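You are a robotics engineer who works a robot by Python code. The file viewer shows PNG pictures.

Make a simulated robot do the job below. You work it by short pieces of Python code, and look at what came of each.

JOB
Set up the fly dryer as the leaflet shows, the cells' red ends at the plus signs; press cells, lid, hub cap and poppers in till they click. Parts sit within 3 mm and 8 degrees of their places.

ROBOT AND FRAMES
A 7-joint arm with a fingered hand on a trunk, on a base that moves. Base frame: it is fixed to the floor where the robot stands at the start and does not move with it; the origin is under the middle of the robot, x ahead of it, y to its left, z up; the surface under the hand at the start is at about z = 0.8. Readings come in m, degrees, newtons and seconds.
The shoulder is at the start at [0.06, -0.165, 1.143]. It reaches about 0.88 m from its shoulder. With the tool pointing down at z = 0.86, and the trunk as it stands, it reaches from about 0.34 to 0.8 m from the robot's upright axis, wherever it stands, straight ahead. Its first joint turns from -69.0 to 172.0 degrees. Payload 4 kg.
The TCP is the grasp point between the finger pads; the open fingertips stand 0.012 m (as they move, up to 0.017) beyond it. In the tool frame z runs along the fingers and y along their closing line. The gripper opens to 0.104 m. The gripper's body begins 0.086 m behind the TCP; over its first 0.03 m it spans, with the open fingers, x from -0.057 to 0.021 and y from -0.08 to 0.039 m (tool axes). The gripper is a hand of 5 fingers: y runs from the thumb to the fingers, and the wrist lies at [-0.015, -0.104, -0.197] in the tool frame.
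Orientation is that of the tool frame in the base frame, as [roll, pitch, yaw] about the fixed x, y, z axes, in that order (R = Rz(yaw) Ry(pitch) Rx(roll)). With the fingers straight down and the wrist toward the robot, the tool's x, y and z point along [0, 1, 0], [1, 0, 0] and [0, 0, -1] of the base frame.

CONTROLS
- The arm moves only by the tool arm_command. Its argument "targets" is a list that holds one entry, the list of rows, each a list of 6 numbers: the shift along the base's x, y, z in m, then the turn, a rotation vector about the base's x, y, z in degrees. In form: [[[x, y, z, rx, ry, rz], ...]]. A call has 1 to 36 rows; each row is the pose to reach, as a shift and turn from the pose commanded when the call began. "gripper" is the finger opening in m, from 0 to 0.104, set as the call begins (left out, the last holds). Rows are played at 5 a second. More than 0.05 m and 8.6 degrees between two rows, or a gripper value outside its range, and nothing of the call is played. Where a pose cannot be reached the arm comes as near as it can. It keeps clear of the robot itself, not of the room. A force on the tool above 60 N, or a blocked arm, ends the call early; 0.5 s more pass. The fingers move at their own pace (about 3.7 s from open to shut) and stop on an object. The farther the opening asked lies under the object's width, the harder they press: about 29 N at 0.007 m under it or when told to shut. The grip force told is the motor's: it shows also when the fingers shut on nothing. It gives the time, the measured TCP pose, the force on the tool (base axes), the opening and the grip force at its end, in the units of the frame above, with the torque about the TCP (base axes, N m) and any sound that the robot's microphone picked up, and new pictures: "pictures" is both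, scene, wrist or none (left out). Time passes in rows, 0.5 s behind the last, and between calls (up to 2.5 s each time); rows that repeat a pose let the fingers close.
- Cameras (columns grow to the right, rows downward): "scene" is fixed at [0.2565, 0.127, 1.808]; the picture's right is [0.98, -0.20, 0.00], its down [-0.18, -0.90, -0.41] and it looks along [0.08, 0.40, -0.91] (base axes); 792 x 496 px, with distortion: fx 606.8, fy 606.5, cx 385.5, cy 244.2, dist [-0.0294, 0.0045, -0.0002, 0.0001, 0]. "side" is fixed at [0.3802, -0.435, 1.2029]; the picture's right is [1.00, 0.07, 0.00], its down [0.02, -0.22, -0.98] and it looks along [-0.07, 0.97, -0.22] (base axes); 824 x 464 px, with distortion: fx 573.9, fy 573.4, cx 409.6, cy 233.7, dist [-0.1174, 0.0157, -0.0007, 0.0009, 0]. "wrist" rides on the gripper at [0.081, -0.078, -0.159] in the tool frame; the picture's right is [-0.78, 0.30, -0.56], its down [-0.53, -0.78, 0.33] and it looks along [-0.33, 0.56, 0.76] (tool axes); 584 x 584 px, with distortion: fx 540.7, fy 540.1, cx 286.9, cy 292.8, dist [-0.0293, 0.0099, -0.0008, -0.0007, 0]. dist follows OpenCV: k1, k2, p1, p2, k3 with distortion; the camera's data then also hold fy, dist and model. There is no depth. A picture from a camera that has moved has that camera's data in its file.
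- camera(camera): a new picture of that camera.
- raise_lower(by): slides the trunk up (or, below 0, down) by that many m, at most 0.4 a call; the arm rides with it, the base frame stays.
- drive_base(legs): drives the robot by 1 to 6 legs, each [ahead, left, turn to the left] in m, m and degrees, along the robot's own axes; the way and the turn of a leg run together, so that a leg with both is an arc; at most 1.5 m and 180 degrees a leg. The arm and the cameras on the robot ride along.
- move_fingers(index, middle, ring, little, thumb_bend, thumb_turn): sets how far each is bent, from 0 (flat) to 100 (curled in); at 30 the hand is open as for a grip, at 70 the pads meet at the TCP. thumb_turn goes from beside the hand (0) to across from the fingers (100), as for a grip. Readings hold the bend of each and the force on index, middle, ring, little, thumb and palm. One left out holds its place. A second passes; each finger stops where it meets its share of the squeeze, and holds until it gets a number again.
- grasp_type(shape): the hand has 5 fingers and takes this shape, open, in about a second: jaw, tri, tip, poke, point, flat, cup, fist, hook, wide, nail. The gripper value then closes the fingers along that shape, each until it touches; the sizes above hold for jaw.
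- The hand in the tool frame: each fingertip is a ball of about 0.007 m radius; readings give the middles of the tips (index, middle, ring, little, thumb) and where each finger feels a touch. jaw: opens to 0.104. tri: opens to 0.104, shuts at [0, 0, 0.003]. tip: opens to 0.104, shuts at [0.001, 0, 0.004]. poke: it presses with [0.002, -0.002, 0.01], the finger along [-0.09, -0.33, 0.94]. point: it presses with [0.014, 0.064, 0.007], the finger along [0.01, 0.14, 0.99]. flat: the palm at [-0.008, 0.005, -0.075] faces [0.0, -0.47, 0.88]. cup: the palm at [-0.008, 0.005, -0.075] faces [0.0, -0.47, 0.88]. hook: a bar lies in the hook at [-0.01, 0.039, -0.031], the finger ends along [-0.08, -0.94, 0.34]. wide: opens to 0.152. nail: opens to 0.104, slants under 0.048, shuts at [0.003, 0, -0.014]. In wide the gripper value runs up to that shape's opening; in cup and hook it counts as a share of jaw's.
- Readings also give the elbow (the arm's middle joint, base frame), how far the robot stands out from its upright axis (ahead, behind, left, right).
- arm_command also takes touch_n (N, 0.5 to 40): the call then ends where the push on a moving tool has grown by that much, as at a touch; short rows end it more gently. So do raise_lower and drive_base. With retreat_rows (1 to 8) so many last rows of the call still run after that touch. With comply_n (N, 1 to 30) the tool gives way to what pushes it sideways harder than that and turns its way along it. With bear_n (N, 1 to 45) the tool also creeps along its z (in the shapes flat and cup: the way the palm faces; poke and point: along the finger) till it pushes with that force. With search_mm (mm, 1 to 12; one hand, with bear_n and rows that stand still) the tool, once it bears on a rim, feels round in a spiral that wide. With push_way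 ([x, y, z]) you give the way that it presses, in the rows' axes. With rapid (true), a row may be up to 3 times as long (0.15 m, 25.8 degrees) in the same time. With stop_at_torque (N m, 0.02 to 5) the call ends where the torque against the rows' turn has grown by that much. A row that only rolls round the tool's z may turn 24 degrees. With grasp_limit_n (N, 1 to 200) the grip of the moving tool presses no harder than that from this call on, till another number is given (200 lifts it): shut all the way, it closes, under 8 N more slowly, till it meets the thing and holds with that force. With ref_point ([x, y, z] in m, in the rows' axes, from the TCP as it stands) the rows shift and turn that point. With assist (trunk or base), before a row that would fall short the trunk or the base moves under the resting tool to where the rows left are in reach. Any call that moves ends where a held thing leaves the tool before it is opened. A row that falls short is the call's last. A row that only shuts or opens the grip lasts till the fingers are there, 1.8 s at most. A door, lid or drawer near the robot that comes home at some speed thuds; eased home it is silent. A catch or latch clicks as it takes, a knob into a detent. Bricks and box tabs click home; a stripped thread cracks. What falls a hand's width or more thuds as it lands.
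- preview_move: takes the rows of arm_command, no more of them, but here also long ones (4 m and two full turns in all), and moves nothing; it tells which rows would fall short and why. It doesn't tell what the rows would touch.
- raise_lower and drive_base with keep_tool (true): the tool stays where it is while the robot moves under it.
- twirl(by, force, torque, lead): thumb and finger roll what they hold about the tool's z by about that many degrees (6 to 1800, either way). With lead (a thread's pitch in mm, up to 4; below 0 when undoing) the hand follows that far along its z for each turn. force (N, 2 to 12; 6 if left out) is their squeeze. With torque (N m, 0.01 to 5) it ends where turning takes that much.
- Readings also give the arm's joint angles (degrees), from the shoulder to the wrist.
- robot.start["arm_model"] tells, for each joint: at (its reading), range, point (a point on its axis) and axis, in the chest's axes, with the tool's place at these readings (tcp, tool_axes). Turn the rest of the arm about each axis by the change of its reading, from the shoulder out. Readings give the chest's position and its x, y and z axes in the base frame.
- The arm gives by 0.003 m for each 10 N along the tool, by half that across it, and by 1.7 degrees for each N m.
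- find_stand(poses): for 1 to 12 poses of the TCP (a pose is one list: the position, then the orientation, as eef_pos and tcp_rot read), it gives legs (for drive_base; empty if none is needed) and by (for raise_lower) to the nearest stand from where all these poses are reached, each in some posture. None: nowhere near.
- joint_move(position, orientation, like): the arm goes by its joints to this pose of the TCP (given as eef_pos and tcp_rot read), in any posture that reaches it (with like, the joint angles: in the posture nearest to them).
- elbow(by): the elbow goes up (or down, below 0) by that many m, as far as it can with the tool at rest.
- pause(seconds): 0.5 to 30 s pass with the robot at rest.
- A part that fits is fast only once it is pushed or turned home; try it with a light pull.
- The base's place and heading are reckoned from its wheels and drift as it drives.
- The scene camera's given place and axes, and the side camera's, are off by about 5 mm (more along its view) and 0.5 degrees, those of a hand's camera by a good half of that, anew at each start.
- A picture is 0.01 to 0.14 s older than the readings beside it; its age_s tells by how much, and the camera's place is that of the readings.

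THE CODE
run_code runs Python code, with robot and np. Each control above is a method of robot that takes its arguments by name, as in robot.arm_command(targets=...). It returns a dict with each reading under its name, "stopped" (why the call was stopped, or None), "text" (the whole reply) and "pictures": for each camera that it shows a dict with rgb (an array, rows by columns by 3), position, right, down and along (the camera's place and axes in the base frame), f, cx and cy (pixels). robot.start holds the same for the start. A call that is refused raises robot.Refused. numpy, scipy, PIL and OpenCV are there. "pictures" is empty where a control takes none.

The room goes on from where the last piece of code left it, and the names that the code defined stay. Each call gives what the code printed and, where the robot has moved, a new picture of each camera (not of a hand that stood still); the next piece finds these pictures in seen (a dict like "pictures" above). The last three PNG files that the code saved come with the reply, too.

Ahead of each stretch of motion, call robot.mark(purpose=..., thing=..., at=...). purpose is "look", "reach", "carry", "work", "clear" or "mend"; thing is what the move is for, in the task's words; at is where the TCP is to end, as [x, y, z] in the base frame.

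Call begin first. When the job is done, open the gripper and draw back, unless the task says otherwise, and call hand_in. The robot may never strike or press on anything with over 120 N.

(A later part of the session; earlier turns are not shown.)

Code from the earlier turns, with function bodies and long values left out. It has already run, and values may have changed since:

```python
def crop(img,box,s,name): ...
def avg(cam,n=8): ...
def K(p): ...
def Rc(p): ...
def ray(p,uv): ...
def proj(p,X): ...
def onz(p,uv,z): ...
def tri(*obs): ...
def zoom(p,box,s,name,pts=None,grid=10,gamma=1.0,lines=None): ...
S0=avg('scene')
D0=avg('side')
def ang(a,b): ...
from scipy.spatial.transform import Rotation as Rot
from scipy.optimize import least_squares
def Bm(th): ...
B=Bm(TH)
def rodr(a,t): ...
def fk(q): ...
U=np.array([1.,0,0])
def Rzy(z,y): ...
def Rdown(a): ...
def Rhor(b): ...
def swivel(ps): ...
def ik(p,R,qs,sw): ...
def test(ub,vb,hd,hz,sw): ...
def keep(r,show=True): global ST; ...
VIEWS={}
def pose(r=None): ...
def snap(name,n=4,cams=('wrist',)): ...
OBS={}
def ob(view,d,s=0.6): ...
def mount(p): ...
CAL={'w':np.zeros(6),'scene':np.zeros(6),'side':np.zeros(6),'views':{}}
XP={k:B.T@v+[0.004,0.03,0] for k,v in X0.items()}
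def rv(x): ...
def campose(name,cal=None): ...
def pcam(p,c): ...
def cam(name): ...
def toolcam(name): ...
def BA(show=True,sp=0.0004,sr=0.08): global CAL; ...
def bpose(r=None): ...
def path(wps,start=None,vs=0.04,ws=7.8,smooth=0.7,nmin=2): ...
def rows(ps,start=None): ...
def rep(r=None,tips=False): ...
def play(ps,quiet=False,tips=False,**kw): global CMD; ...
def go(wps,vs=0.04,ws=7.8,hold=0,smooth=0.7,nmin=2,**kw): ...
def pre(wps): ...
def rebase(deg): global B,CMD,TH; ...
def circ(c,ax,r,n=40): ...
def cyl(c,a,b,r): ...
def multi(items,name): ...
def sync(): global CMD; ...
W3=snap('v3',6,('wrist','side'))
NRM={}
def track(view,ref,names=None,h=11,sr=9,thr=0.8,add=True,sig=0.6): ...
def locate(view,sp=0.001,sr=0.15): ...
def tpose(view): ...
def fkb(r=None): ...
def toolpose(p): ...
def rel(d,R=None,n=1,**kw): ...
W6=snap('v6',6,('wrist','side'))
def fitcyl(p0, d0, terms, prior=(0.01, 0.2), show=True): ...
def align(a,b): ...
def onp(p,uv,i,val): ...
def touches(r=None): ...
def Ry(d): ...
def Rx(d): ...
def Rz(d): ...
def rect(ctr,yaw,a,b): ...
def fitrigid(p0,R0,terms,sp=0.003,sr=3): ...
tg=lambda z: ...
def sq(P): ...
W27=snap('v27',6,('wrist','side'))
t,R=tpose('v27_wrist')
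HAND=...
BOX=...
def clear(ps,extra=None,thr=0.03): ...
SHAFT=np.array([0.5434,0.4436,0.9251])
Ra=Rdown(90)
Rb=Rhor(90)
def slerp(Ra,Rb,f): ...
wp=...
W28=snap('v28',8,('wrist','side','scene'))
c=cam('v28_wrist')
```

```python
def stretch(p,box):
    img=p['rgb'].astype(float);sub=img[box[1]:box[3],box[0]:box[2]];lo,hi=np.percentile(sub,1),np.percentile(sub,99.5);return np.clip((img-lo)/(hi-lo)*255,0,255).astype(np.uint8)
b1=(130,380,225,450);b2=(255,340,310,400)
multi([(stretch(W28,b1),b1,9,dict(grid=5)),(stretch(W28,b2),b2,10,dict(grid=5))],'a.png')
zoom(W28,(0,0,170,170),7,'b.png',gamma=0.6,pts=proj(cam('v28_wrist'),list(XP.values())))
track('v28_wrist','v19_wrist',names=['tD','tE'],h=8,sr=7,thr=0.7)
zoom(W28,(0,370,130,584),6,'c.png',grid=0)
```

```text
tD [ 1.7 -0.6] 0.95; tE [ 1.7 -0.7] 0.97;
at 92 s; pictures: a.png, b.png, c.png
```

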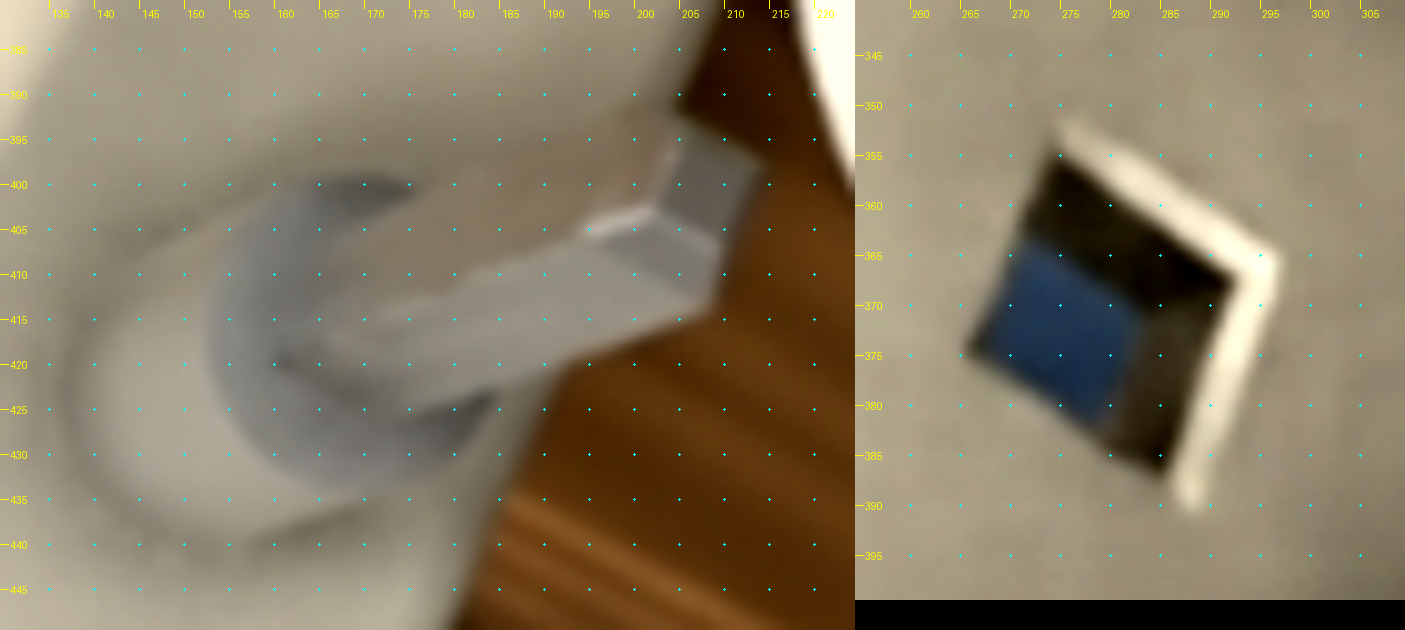

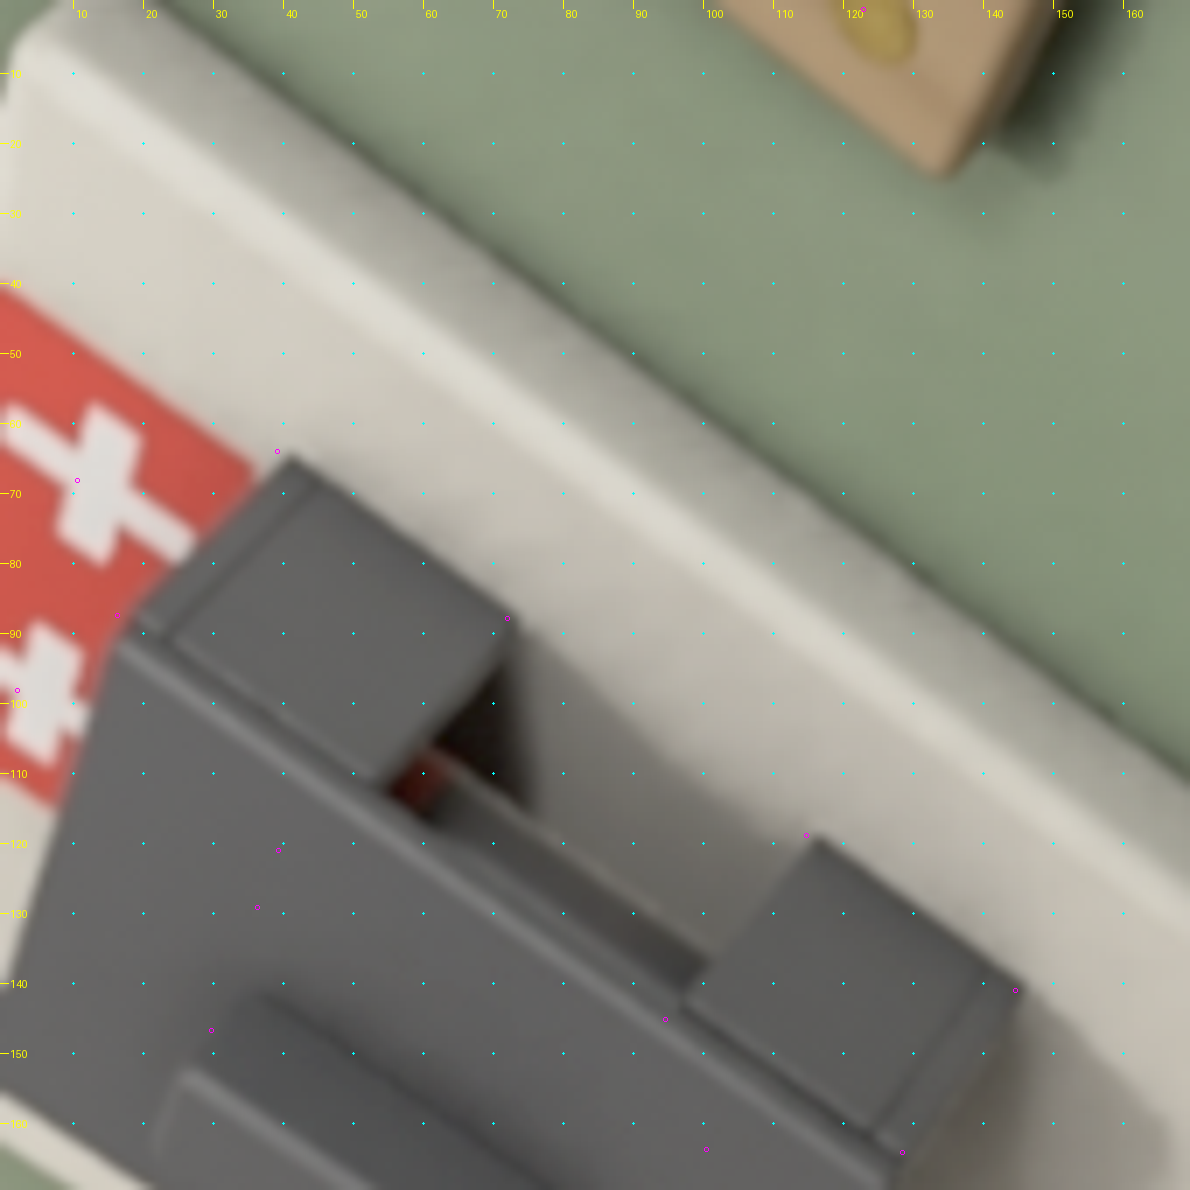

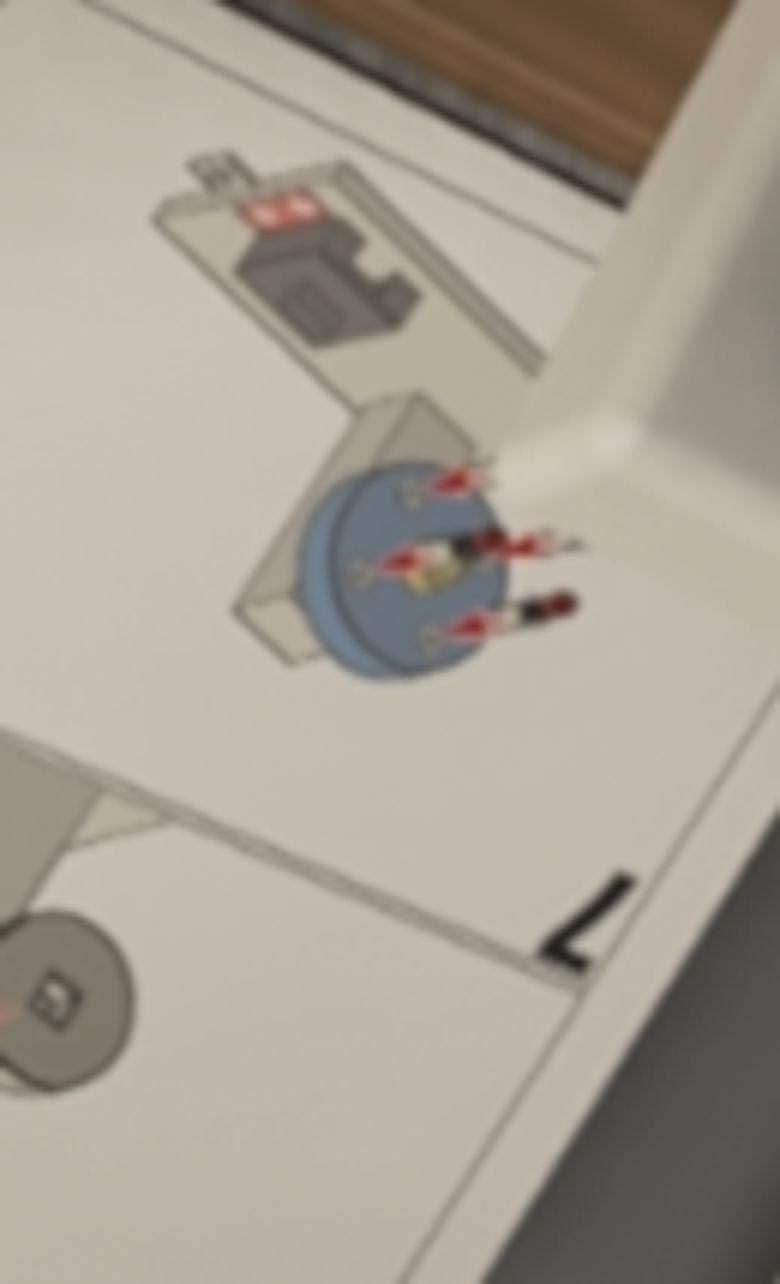

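```python
from scipy.ndimage import map_coordinates,gaussian_filter
def edge(p,uv,n=None,w=2.5):
    if '_f' not in p: p['_f']=gaussian_filter(p['rgb'].astype(float)@[0.3,0.59,0.11],0.6)
    I=p['_f'];uv=np.array(uv,float);s=np.arange(-w-1,w+1.01,0.1);best=None
    for a in (np.radians(np.arange(0,180,10)) if n is None else [np.arctan2(n[1],n[0])]):
        d=np.array([np.cos(a),np.sin(a)]);tt=np.array([-d[1],d[0]]);Q=uv+s[:,None,None]*d+np.arange(-2,3)[None,:,None]*tt
        x0,y0=max(int(uv[0])-15,0),max(int(uv[1])-15,0);J=I[y0:y0+31,x0:x0+31]
        pr=map_coordinates(J,[Q[...,1]-y0,Q[...,0]-x0],order=3,mode='nearest').mean(1);g=np.abs(pr[10:]-pr[:-10]);i=g.argmax()
        if best is None or g[i]>best[0]: best=(g[i],uv+s[i+5]*d)
    return best[1]
for k in list(OBS):
    if k[1] in('postN','postL','postR','baseFL','baseBR'): OBS.pop(k)
ob('v28_wrist',{'plus1':(13.6,68.6),'plus2':(5.7,98.7),'hFRb':(41.2,64),'hFRib':(73.8,88.3),'hFLib':(116.5,118.8),'hFLb':(146,140.5),'endTR':(202,403),'endTL':(209.9,407.3),'topR':(194,405.3),'topL':(208,413.8),'shaft':(208,400)},0.8)
for nm,a_,b_ in [('topL',(564,11.3),(146.3,24.3)),('topR',(576,30.7),(161,34.8)),('endTL',(559.3,20),(145,32.7)),('endTR',(566,31.5),(152.5,39))]:
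    ob('v19_wrist',{nm:a_},0.9);ob('v2_wrist',{nm:b_},0.9)
ob('v19_wrist',{'shaft':(557.2,29.7)},0.8);ob('v2_wrist',{'shaft':(147.3,38.7)},1.2)
OBS.pop(('S','shaft'));OBS.pop(('D','shaft'))
BA(show=False);print(CAL['w']*[1e3,1e3,1e3,57,57,57],CAL['views']['v28_wrist']*[1e3,1e3,1e3,57,57,57])
for k in('shaft','topL','topR','endTL','endTR','tD'): print(k,XP[k])
c=cam('v28_wrist');cd=cam('v28_side');cs=cam('v28_scene');t,R=tpose('v28_wrist')
print('tip res',proj(c,XP['shaft']),'collar',onp(c,(160.5,420),1,XP['shaft'][1]-0.004),onp(c,(174,427),1,XP['shaft'][1]+0.004))
def fitbody(p0,R0,terms,sp=0.002,sr=3):
    # ('pt',cam,model,uv,sig) ; ('rim',cam,uv,zmodel,r,sig) circle about model z ; ('sil',cam,uv,r,sig)
    def un(x): return p0+R0@x[:3],R0@rv(x[3:])
    rs=[ray(t[1],t[2]) if t[0]!='pt' else None for t in terms]
    def f(x):
        p,R=un(x);r=[]
        for t,ry in zip(terms,rs):
            if t[0]=='pt': r+=list((proj(t[1],p+R@np.array(t[2]))[0]-t[3])/t[4]);continue
            o,w=ry;k=t[1]['f']/np.linalg.norm(p-o)/t[-1];d=R[:,2]
            if t[0]=='sil': n=np.cross(w,d);r.append((abs((p-o)@n)/np.linalg.norm(n)-t[3])*k);continue
            C=circ(p+d*t[3],d,t[4],720)-o;E=C-np.outer(C@w,w);i=np.argmin((E**2).sum(1))%720;tg=E[i+1]-E[i-1 if i else 719];n=np.cross(w,tg);n/=np.linalg.norm(n);r.append((E[i]@n)*k)
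        return np.r_[r,x[:3]/sp,x[3:]/np.radians(sr)]
    s=least_squares(f,np.zeros(6),x_scale=[1e-3]*3+[.01]*3,loss='soft_l1',f_scale=1.5);p,R=un(s.x)
    print('fit',p,'d',np.round(s.x*[1e3,1e3,1e3,57.3,57.3,57.3],2),'sd',np.round(np.sqrt(np.diag(np.linalg.inv(s.jac.T@s.jac)))*[1e3,1e3,1e3,57,57,57],2),'\nres',np.round(s.fun[:-6],1));return p,R
h=0.00545;g=0.00435
T=[('pt',c,(h,h,-0.004),(275.3,350.8),1),('pt',c,(-h,h,-0.004),(297.6,365),1),('pt',c,(-h,-h,-0.004),(288.8,391.3),1),('pt',c,(g,g,-0.003),(274.2,354.3),1),('pt',c,(-g,g,-0.003),(292.7,367.3),1),('pt',c,(-g,-g,-0.003),(285.5,388),1),('pt',c,(g,-g,-0.003),(265.3,374.8),1)]
T+=[('rim',c,edge(W28,uv),-0.0037,0.022,0.8) for uv in [(327,385),(321,352),(308,331),(285,315),(264,313),(320,412),(305,426)]]
T+=[('rim',c,edge(W28,uv),0.0037,0.022,0.8) for uv in [(217.5,370),(220,390),(228,408),(237,419),(222,345),(232,328)]]
T+=[('pt',cd,(0,0,-0.004),(385.5,254.8),0.6)]
pW,RW=fitbody(t+R@[0.0008,0,0.0031],R,T,sp=np.array([0.002,0.002,0.0006]))
print('in tool',R.T@(pW-t),'err rot',Rot.from_matrix(RW@Rb.T).as_rotvec(degrees=True))
a_,b_=pW-0.004*RW[:,2],pW+0.004*RW[:,2]
multi([(W28,(205,300,345,445),4,dict(lines=cyl(c,a_,b_,0.022),grid=20)),(VIEWS['v28_side'],(370,230,410,280),10,dict(lines=cyl(cd,a_,b_,0.022))),(VIEWS['v28_scene'],(315,190,350,235),10,dict(lines=cyl(cs,a_,b_,0.022)))],'a.png')
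```

```text
[-1.854  -6.3846  0.2721 -0.075   0.0487  0.228 ] [-0.1458 -0.1239  0.4134 -0.0592 -0.0329 -0.0471]
shaft [0.5444 0.4437 0.9247]
topL [0.5471 0.4475 0.9287]
topR [0.5479 0.4399 0.9285]
endTL [0.5439 0.4458 0.927 ]
endTR [0.5438 0.4415 0.927 ]
tD [0.6123 0.4459 0.8402]
tip res [[207.7061 400.6828]] collar [0.5862 0.4397 0.9293] [0.5863 0.4477 0.9292]
fit [0.4865 0.4427 0.9254] d [0.59 1.06 0.08 0.29 1.8  0.78] sd [0.25 0.28 0.47 0.99 1.16 1.33] 
res [-0.3 -0.8 -0.2  0.3 -0.4 -0.4  0.5  0.4 -0.1 -0.4 -0.1 -0.8  1.6  0.3  1.5 -0.6 -0.7  0.9  0.2 -1.1 -0.3 -0.1 -0.1 -0.1 -0.3 -0.3 -0.2  0.4 -0.3]
in tool [0.0014 0.0011 0.0032] err rot [ 0.9897 -0.1226 -1.8578]
at 92 s; pictures: a.png
```

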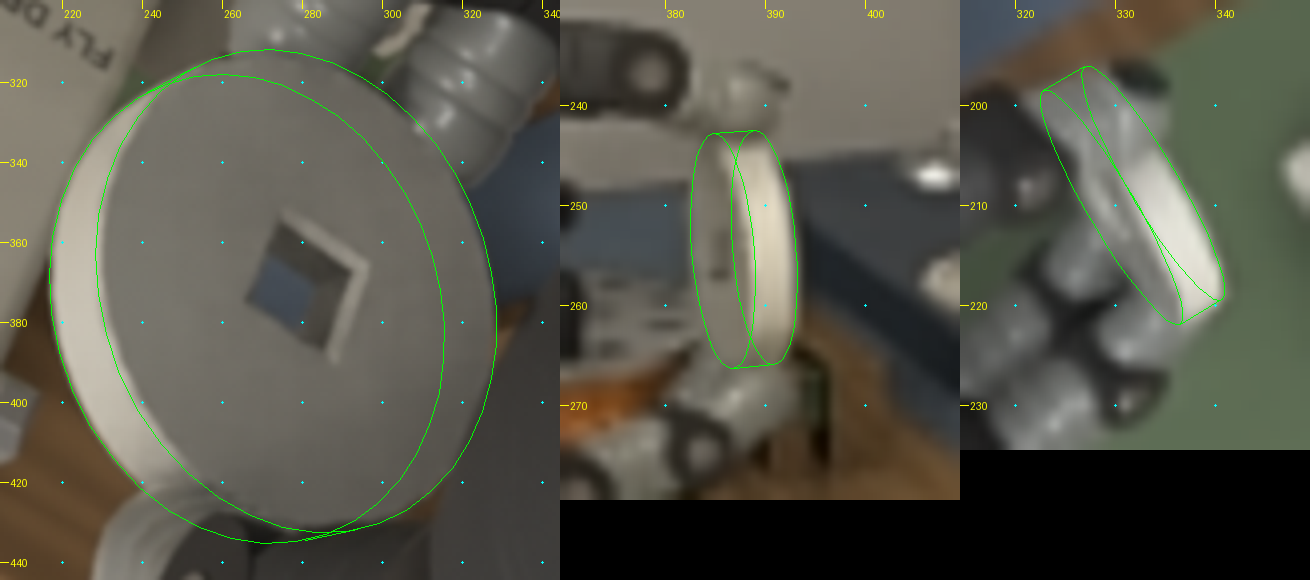

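```python
SHAFT=np.array([0.544,0.4437,0.9248])
CMD=[t,R];pt_=R.T@(pW-t);Rn=rv(np.radians([-0.8,0.1,1.4]))@R
tg=lambda u:np.array([u,SHAFT[1],SHAFT[2]])-Rn@pt_
go([(tg(0.535),Rn)],vs=0.015,hold=1)
W29=snap('v29',6,('wrist','side'))
track('v29_wrist','v28_wrist',names=['tD','tE','hFLb','hFLib','hFRib','hFRb'],h=8);locate('v29_wrist');t,R=tpose('v29_wrist');print(t+R@pt_)
cd=cam('D');pW=t+R@pt_
zoom(VIEWS['v29_side'],(385,225,455,285),14,'a.png',lines=cyl(cd,pW-0.004*U,pW+0.004*U,0.022),pts=proj(cd,[SHAFT,SHAFT+0.042*U]))
```

```text
t 93.3 p [0.5323 0.4444 0.9252] dev mm [ 0.5 -0.6 -0.7] deg [-0.22  0.22  0.01] F [ 0.1 -0.7 -0.4] T [-0.01  0.    0.  ]
   gap 0.0395 grip 8.1 tri ff [3.8, 3.1, 0.0, 0.0, 6.7, 0.1] q [76.3, 12.9, -118.9, 104.5, 14.4, -81.4, -64.6] elb [0.36 0.18 1.18] base [-0.1888, 0.3556, 24.9] 1.2684
   >> touch: [[0.0084, 0.0219, 0.0042], [-0.0064, 0.0203, 0.0025], -, -, [0.0008, -0.0201, 0.0027]]
   >> joints allow a turn about the tool's z of: [250.0, -80.0]
tD [-1.   0.7] 0.99; tE [-1.1  0.8] 0.97; hFLib [-1.7  1.2] 1.00; hFLb [-2.4  0.8] 1.00; 
v29_wrist true-read [-0.45  0.29 -0.5   0.06  0.02 -0.07] n 4 rms 0.44
[0.5352 0.4438 0.9237]
at 93 s; pictures: scene, wrist, side, a.png
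```

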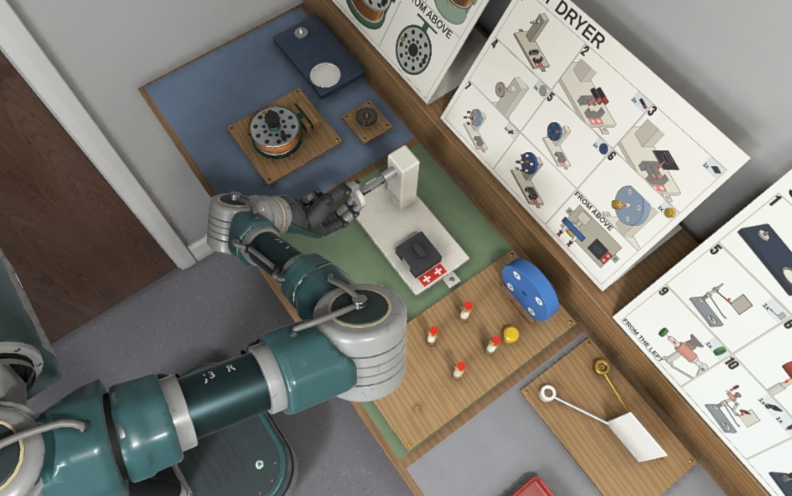

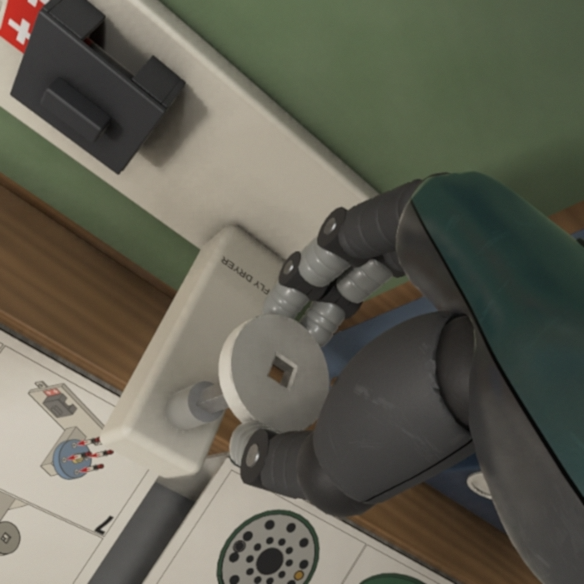

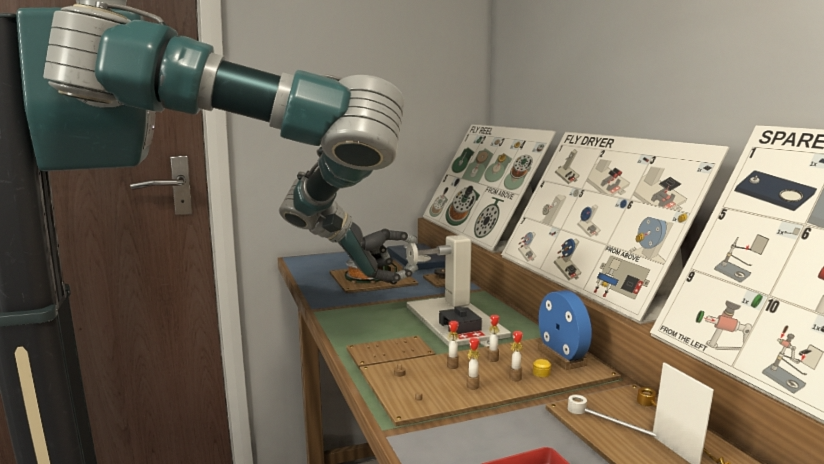

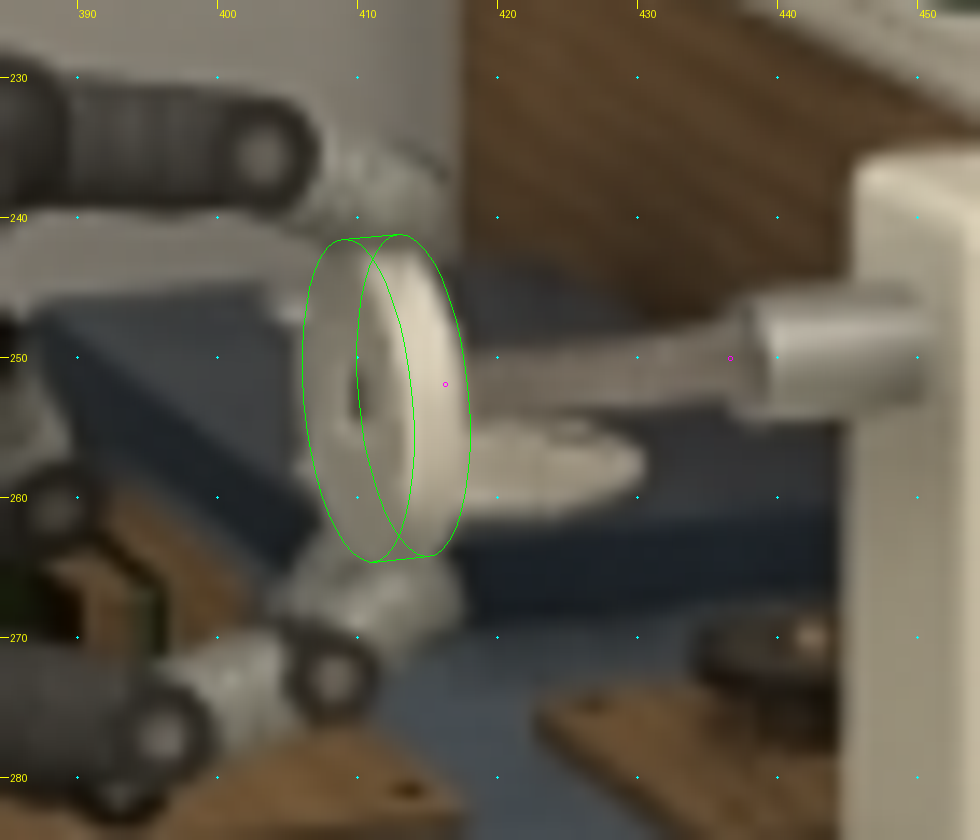

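```python
CMD=[t,R]
go([(tg(0.539),Rn),(tg(0.586),Rn)],vs=0.004,touch_n=4,tips=True)
W30=snap('v30',6,('wrist','side'))
track('v30_wrist','v29_wrist',names=['tD','tE','hFLb','hFLib'],h=8);locate('v30_wrist');t,R=tpose('v30_wrist');print(t+R@pt_)
multi([(W30,(190,280,390,480),3.5,dict(grid=20)),(VIEWS['v30_side'],(395,220,465,285),9,{})],'a.png')
```

```text
t 96.5 p [0.5813 0.4456 0.9267] dev mm [-1.5  0.6  0.8] deg [-0.01 -0.37  0.01] F [-2.4 -0.7 -0.1] T [-0.02  0.01  0.01]
   gap 0.0397 grip 8.3 tri ff [3.9, 3.1, 0.0, 0.0, 7.0, 0.0] q [77.3, 12.7, -117.5, 96.4, 15.8, -73.8, -67.9] elb [0.37 0.17 1.18] base [-0.1888, 0.3556, 24.9] 1.2684
   bend [55.0, 55.0, 100.0, 100.0, 55.0, 100.0] tips [[0.0092, 0.0269, 0.0037], [-0.0083, 0.0272, 0.0033], [-0.0249, -0.0044, -0.0659], [-0.0372, -0.0063, -0.0714], [0.0, -0.026, 0.0029]]
   >> touch: [[0.0082, 0.0221, 0.0035], [-0.0071, 0.0215, 0.0034], -, -, [0.0004, -0.0216, 0.0029]]
   >> joints allow a turn about the tool's z of: [90.0, -110.0]
tD [0.8 1.5] 0.93; tE [0.9 1.6] 0.92; 
v30_wrist true-read [-0.08 -0.73 -0.35 -0.02  0.01 -0.01] n 2 rms 0.10
[0.5849 0.4436 0.9254]
at 97 s; pictures: scene, wrist, side, a.png
```

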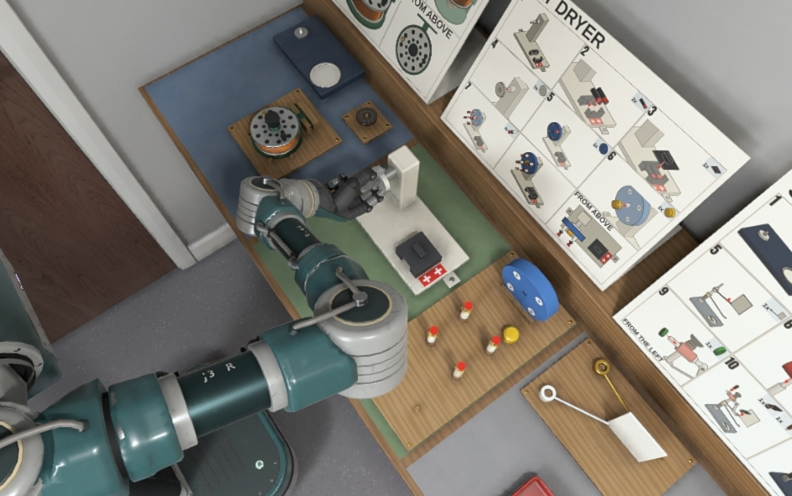

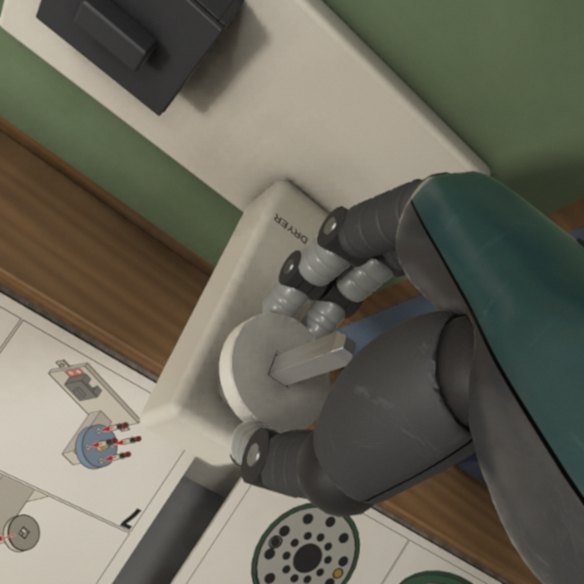

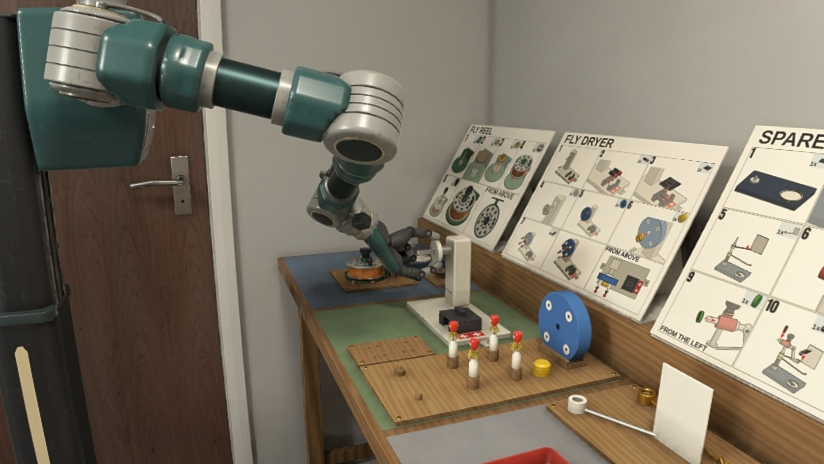

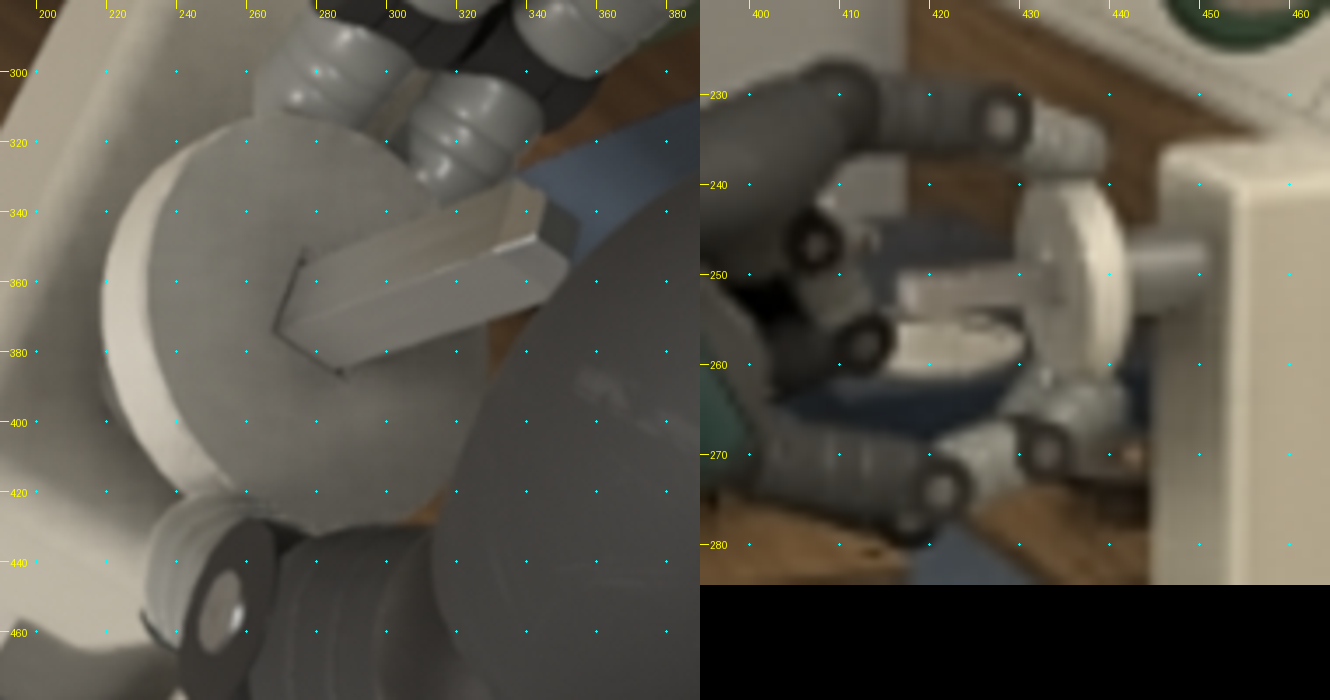

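```python
ob('v30_wrist',{'shaft':(348.7,346.3),'endTR':(342.2,347.7),'topR':(331.2,351.2)},1.0)
print([(k,XP[k]) for k in('w1','w2','w3','w4','wc','cap')])
cw=np.mean([XP[k] for k in('w1','w2','w3','w4')],0);print(cw)
multi([(W3,(460,20,584,200),5.5,dict(pts=proj(cam('v3_wrist'),list(XP.values())),lines=cyl(cam('v3_wrist'),cw,cw+0.022*U,0.054))),(W6,(455,100,584,250),5.5,dict(pts=proj(cam('v6_wrist'),list(XP.values())),lines=cyl(cam('v6_wrist'),cw,cw+0.022*U,0.054)))],'a.png')
multi([(D0,(525,280,600,385),9,dict(lines=cyl(cam('D'),cw,cw+0.022*U,0.054))),(S0,(490,250,565,350),9,dict(lines=cyl(cam('S'),cw,cw+0.022*U,0.054)))],'b.png')
```

```text
[('w1', array([0.6713, 0.1859, 0.8898])), ('w2', array([0.6713, 0.1317, 0.89  ])), ('w3', array([0.6713, 0.1859, 0.8358])), ('w4', array([0.6712, 0.1317, 0.8359])), ('wc', array([0.6719, 0.1584, 0.8629])), ('cap', array([0.6224, 0.1223, 0.8262]))]
[0.6713 0.1588 0.8629]
at 97 s; pictures: a.png, b.png
```

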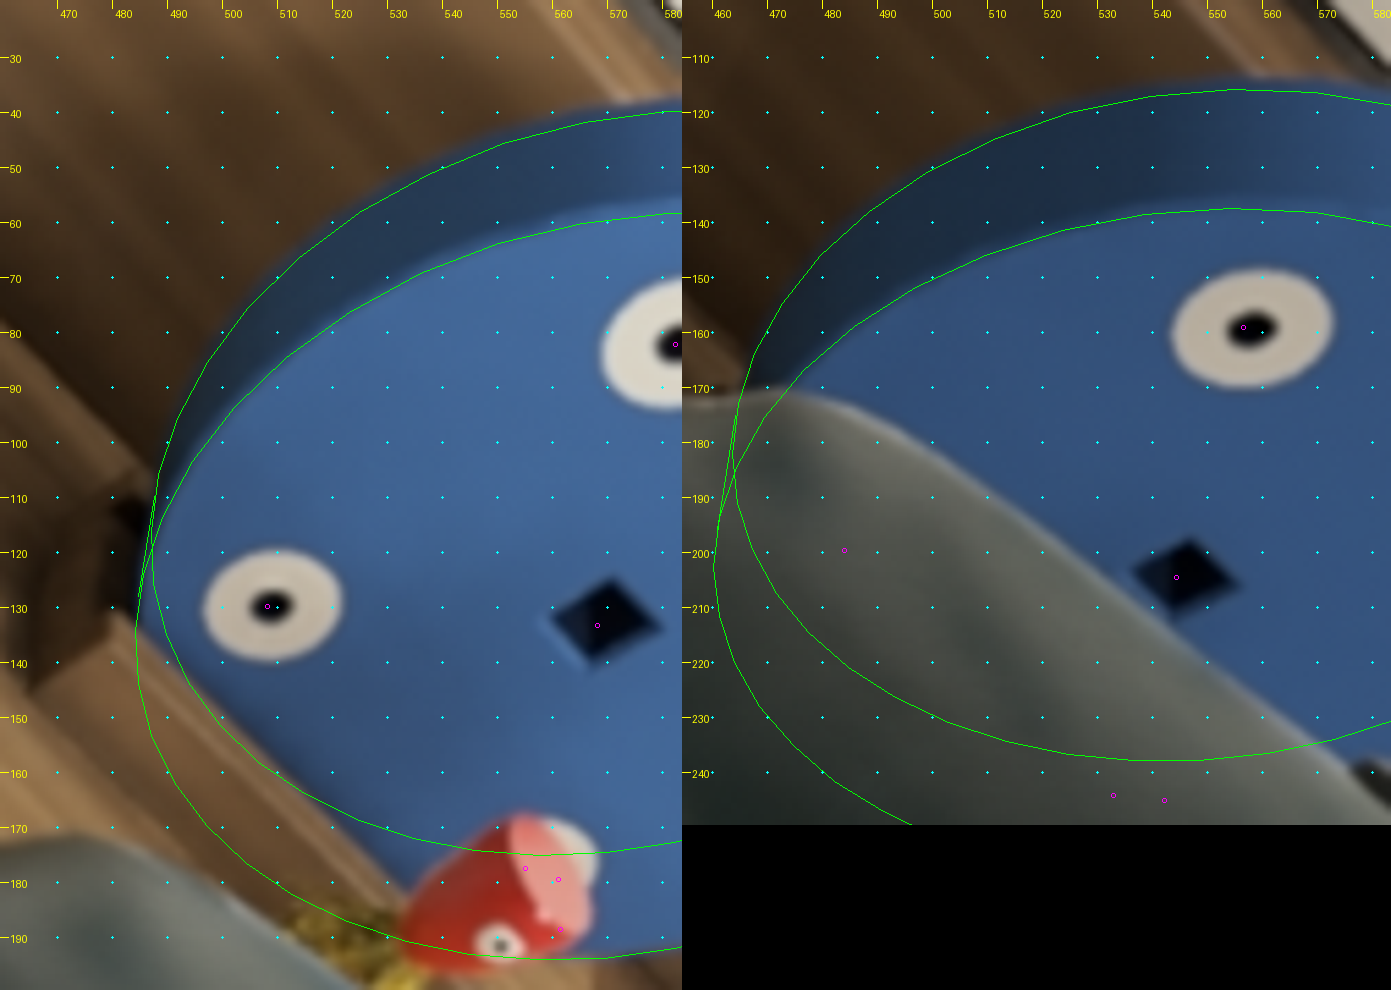

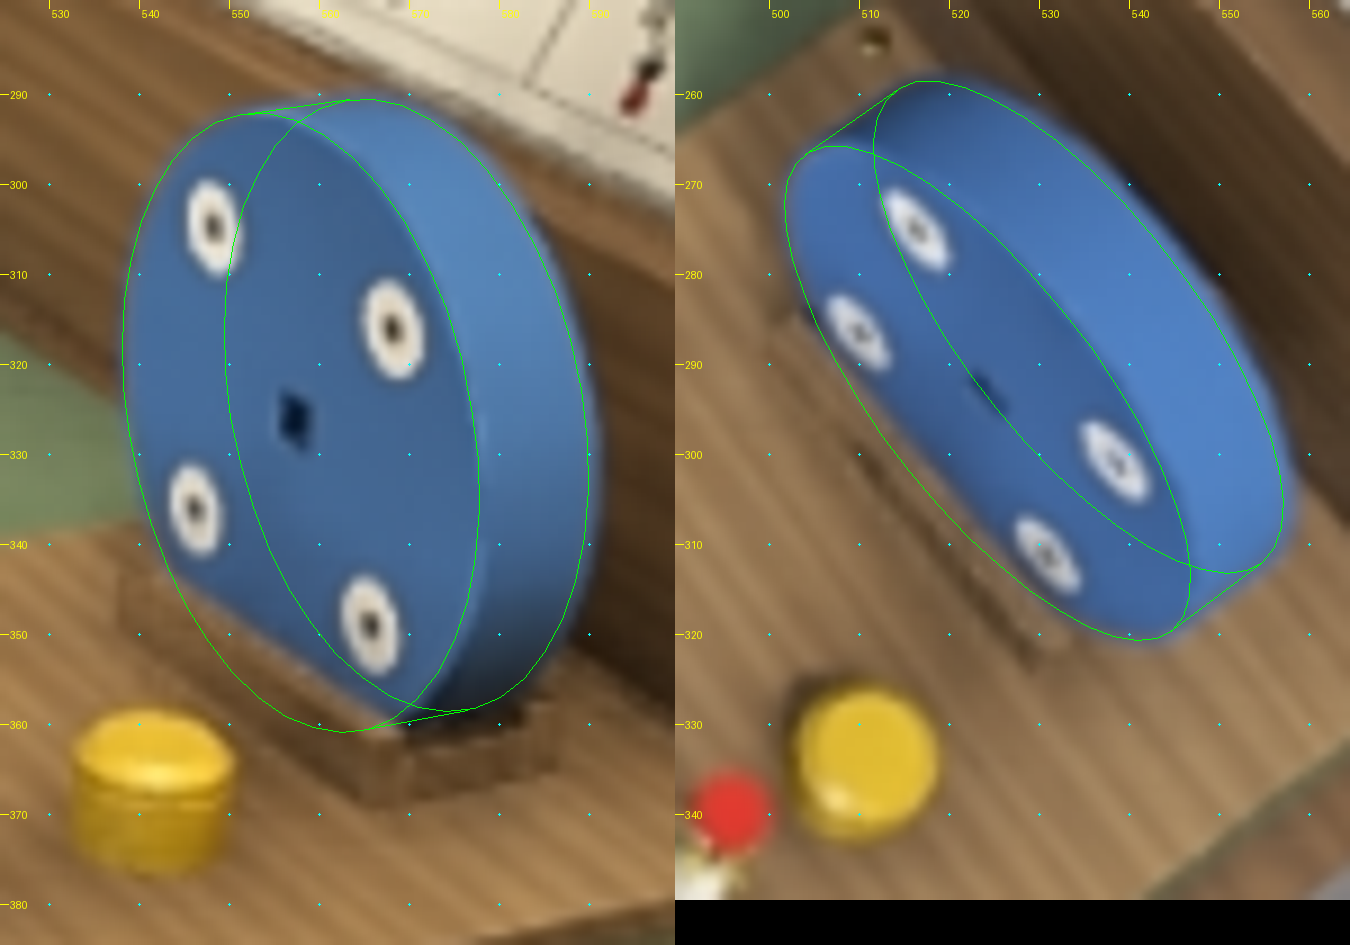

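```python
ob('v3_wrist',{'w3':(509,129.6)},0.6);ob('v6_wrist',{'w1':(558.1,159.4)},0.6)
for k in('w1','w2','w3','w4'): NRM[k]=U
print(CMD[0]);Rc_=CMD[1]
wp=[(CMD[0]+[-0.055,0,0],None,0.02),([0.50,0.40,0.95],slerp(Rc_,Rdown(30),0.25)),([0.57,0.27,0.975],Rdown(30)),([0.683,0.1586,0.965],Rdown(0)),([0.683,0.1586,0.94],None,0.015)]
clear(path(wp));pre(wp+[([0.683,0.1586,0.9035],)])
```

```text
[0.5828 0.445  0.9259]
clearance (m,row,sphere): {'post': (0.0245, 0, 0), 'shaft': (0.0087, 2, 0), 'wheel': (0.0148, 30, 0)} rows 31
32 would fall short: row 29, 30, 31, 32 (row 29: joint 3, 7 at its end (1 is at the shoulder); short by 0.007 m and 91.0 degrees; another posture of the arm reaches the last pose; with assist the robot looks for a place from which the rows are in reach)
fingertips at the last pose, as now bent (base frame): [[0.572, 0.453, 0.9], [0.579, 0.437, 0.901], [0.559, 0.409, 0.97], [0.562, 0.397, 0.975], [0.528, 0.422, 0.901]]
at 97 s; pictures: scene, wrist, side
```

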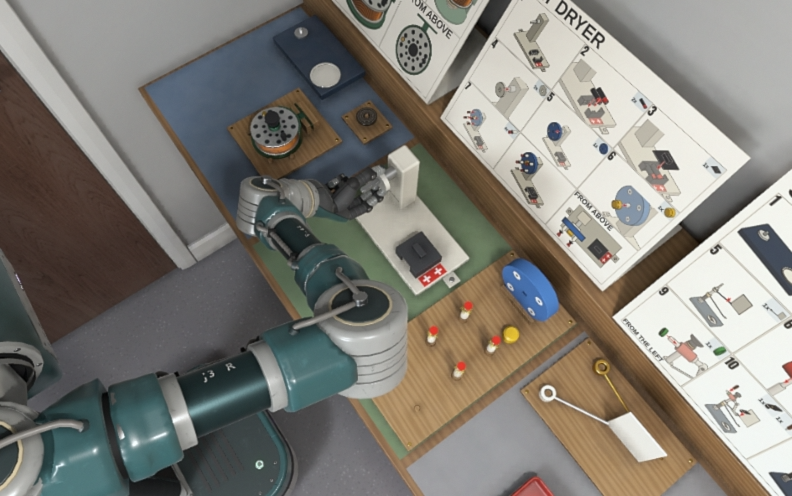

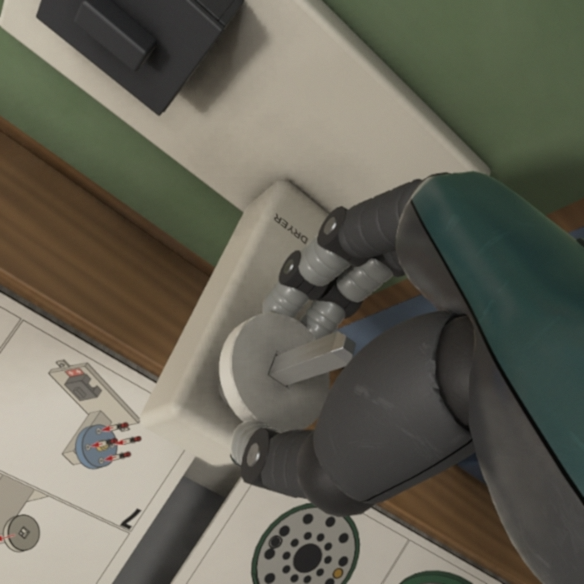

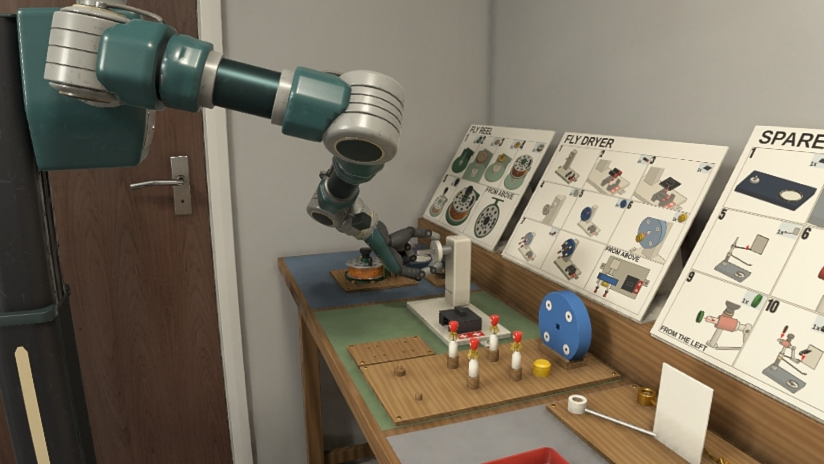

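```python
FL=np.array([0,0.6018,0.7986])
def roll(Ra,Rb_,f,sgn):
    fa,fb=Ra@FL,Rb_@FL;S_=Rot.from_matrix(align(fa,fb)).as_rotvec();tw=Rot.from_matrix((rv(S_)@Ra).T@Rb_).as_rotvec()@FL
    if tw*sgn<0: tw+=sgn*2*np.pi
    return rv(f*S_)@Ra@rv(FL*tw*f)
Rd=Rdown(0)
wp=[(CMD[0]+[-0.055,0,0],None,0.02),([0.50,0.41,0.95],roll(Rc_,Rd,0.2,1)),([0.56,0.3,0.975],roll(Rc_,Rd,0.6,1)),([0.68,0.16,0.965],Rd),([0.683,0.1586,0.94],None,0.015)]
clear(path(wp));pre(wp+[([0.683,0.1586,0.9035],)])
```

```text
clearance (m,row,sphere): {'post': (0.0244, 0, 0), 'shaft': (0.0087, 2, 0), 'wheel': (0.0148, 29, 0)} rows 30
31 would fall short: row 28, 29, 30, 31 (row 28: joint 3, 7 at its end (1 is at the shoulder); short by 0.004 m and 91.0 degrees; another posture of the arm reaches the last pose; with assist the robot looks for a place from which the rows are in reach)
fingertips at the last pose, as now bent (base frame): [[0.572, 0.453, 0.9], [0.579, 0.437, 0.901], [0.559, 0.409, 0.97], [0.562, 0.397, 0.975], [0.528, 0.422, 0.901]]
at 97 s; pictures: scene, wrist, side
```

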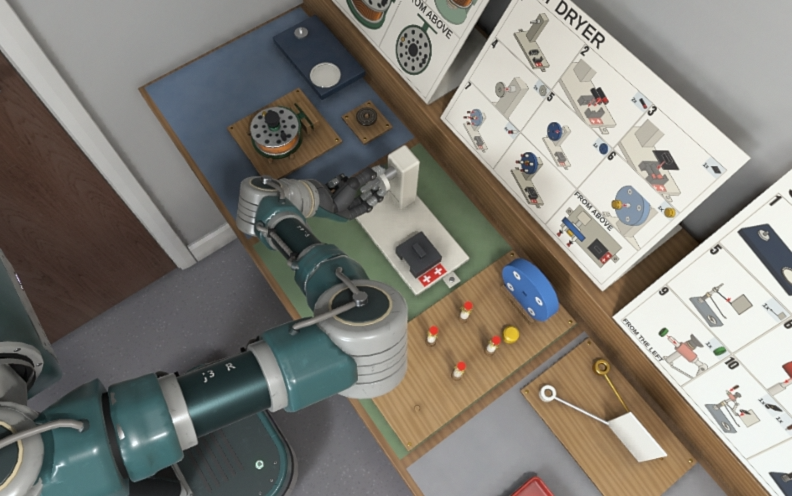

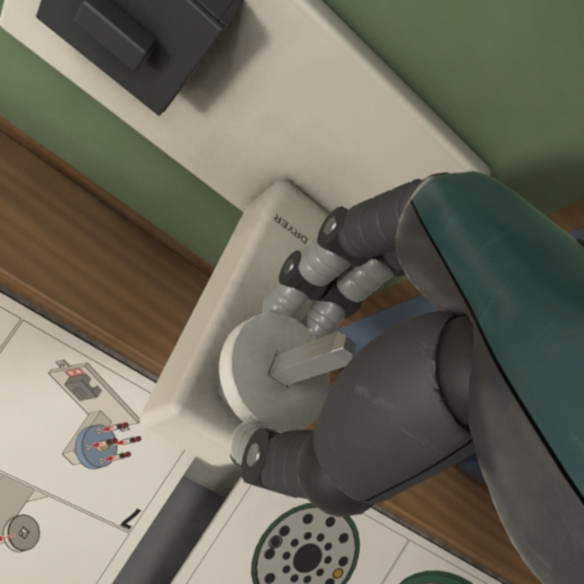

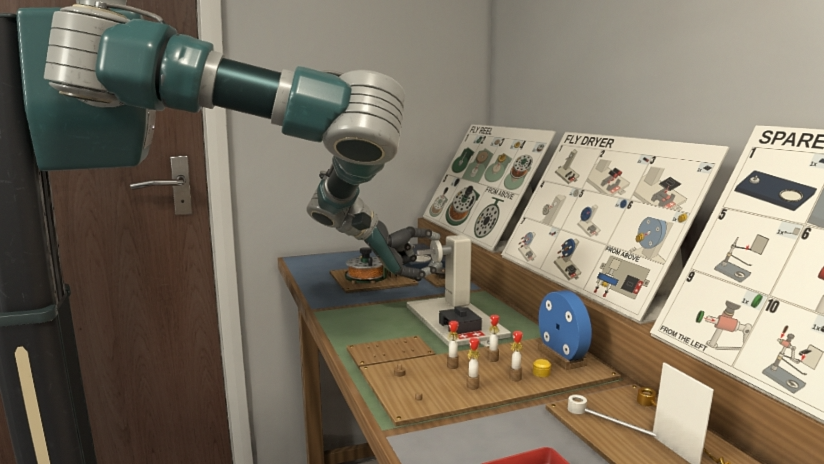

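```python
def rows(ps,start=None):
    p0,R0=start or CMD;out=[];prev=np.zeros(3)
    for p,R in ps:
        r=Rot.from_matrix(R@R0.T).as_rotvec(degrees=True);n=np.linalg.norm(r)
        if n>90:
            r2=r/n*(n-360)
            if np.linalg.norm(r2-prev)<np.linalg.norm(r-prev): r=r2
        prev=r;out.append([float(x) for x in np.r_[B@(p-p0),B@r]])
    return out
print(np.round(rows(path(wp))[-6:],2))
pre(wp+[([0.683,0.1586,0.9035],)]);
```

```text
[[   0.16   -0.2     0.04  103.47   52.04 -113.52]
 [   0.18   -0.2     0.04  108.17   53.32 -119.37]
 [   0.2    -0.21    0.04  112.46   54.42 -124.75]
 [   0.21   -0.22    0.03  114.92   55.01 -127.85]
 [   0.21   -0.22    0.02  115.41   55.13 -128.48]
 [   0.21   -0.22    0.01  115.46   55.14 -128.54]]
31 every row is in reach
fingertips at the last pose, as now bent (base frame): [[0.572, 0.453, 0.9], [0.579, 0.437, 0.901], [0.559, 0.409, 0.97], [0.562, 0.397, 0.975], [0.528, 0.422, 0.901]]
at 97 s; pictures: scene, wrist, side
```

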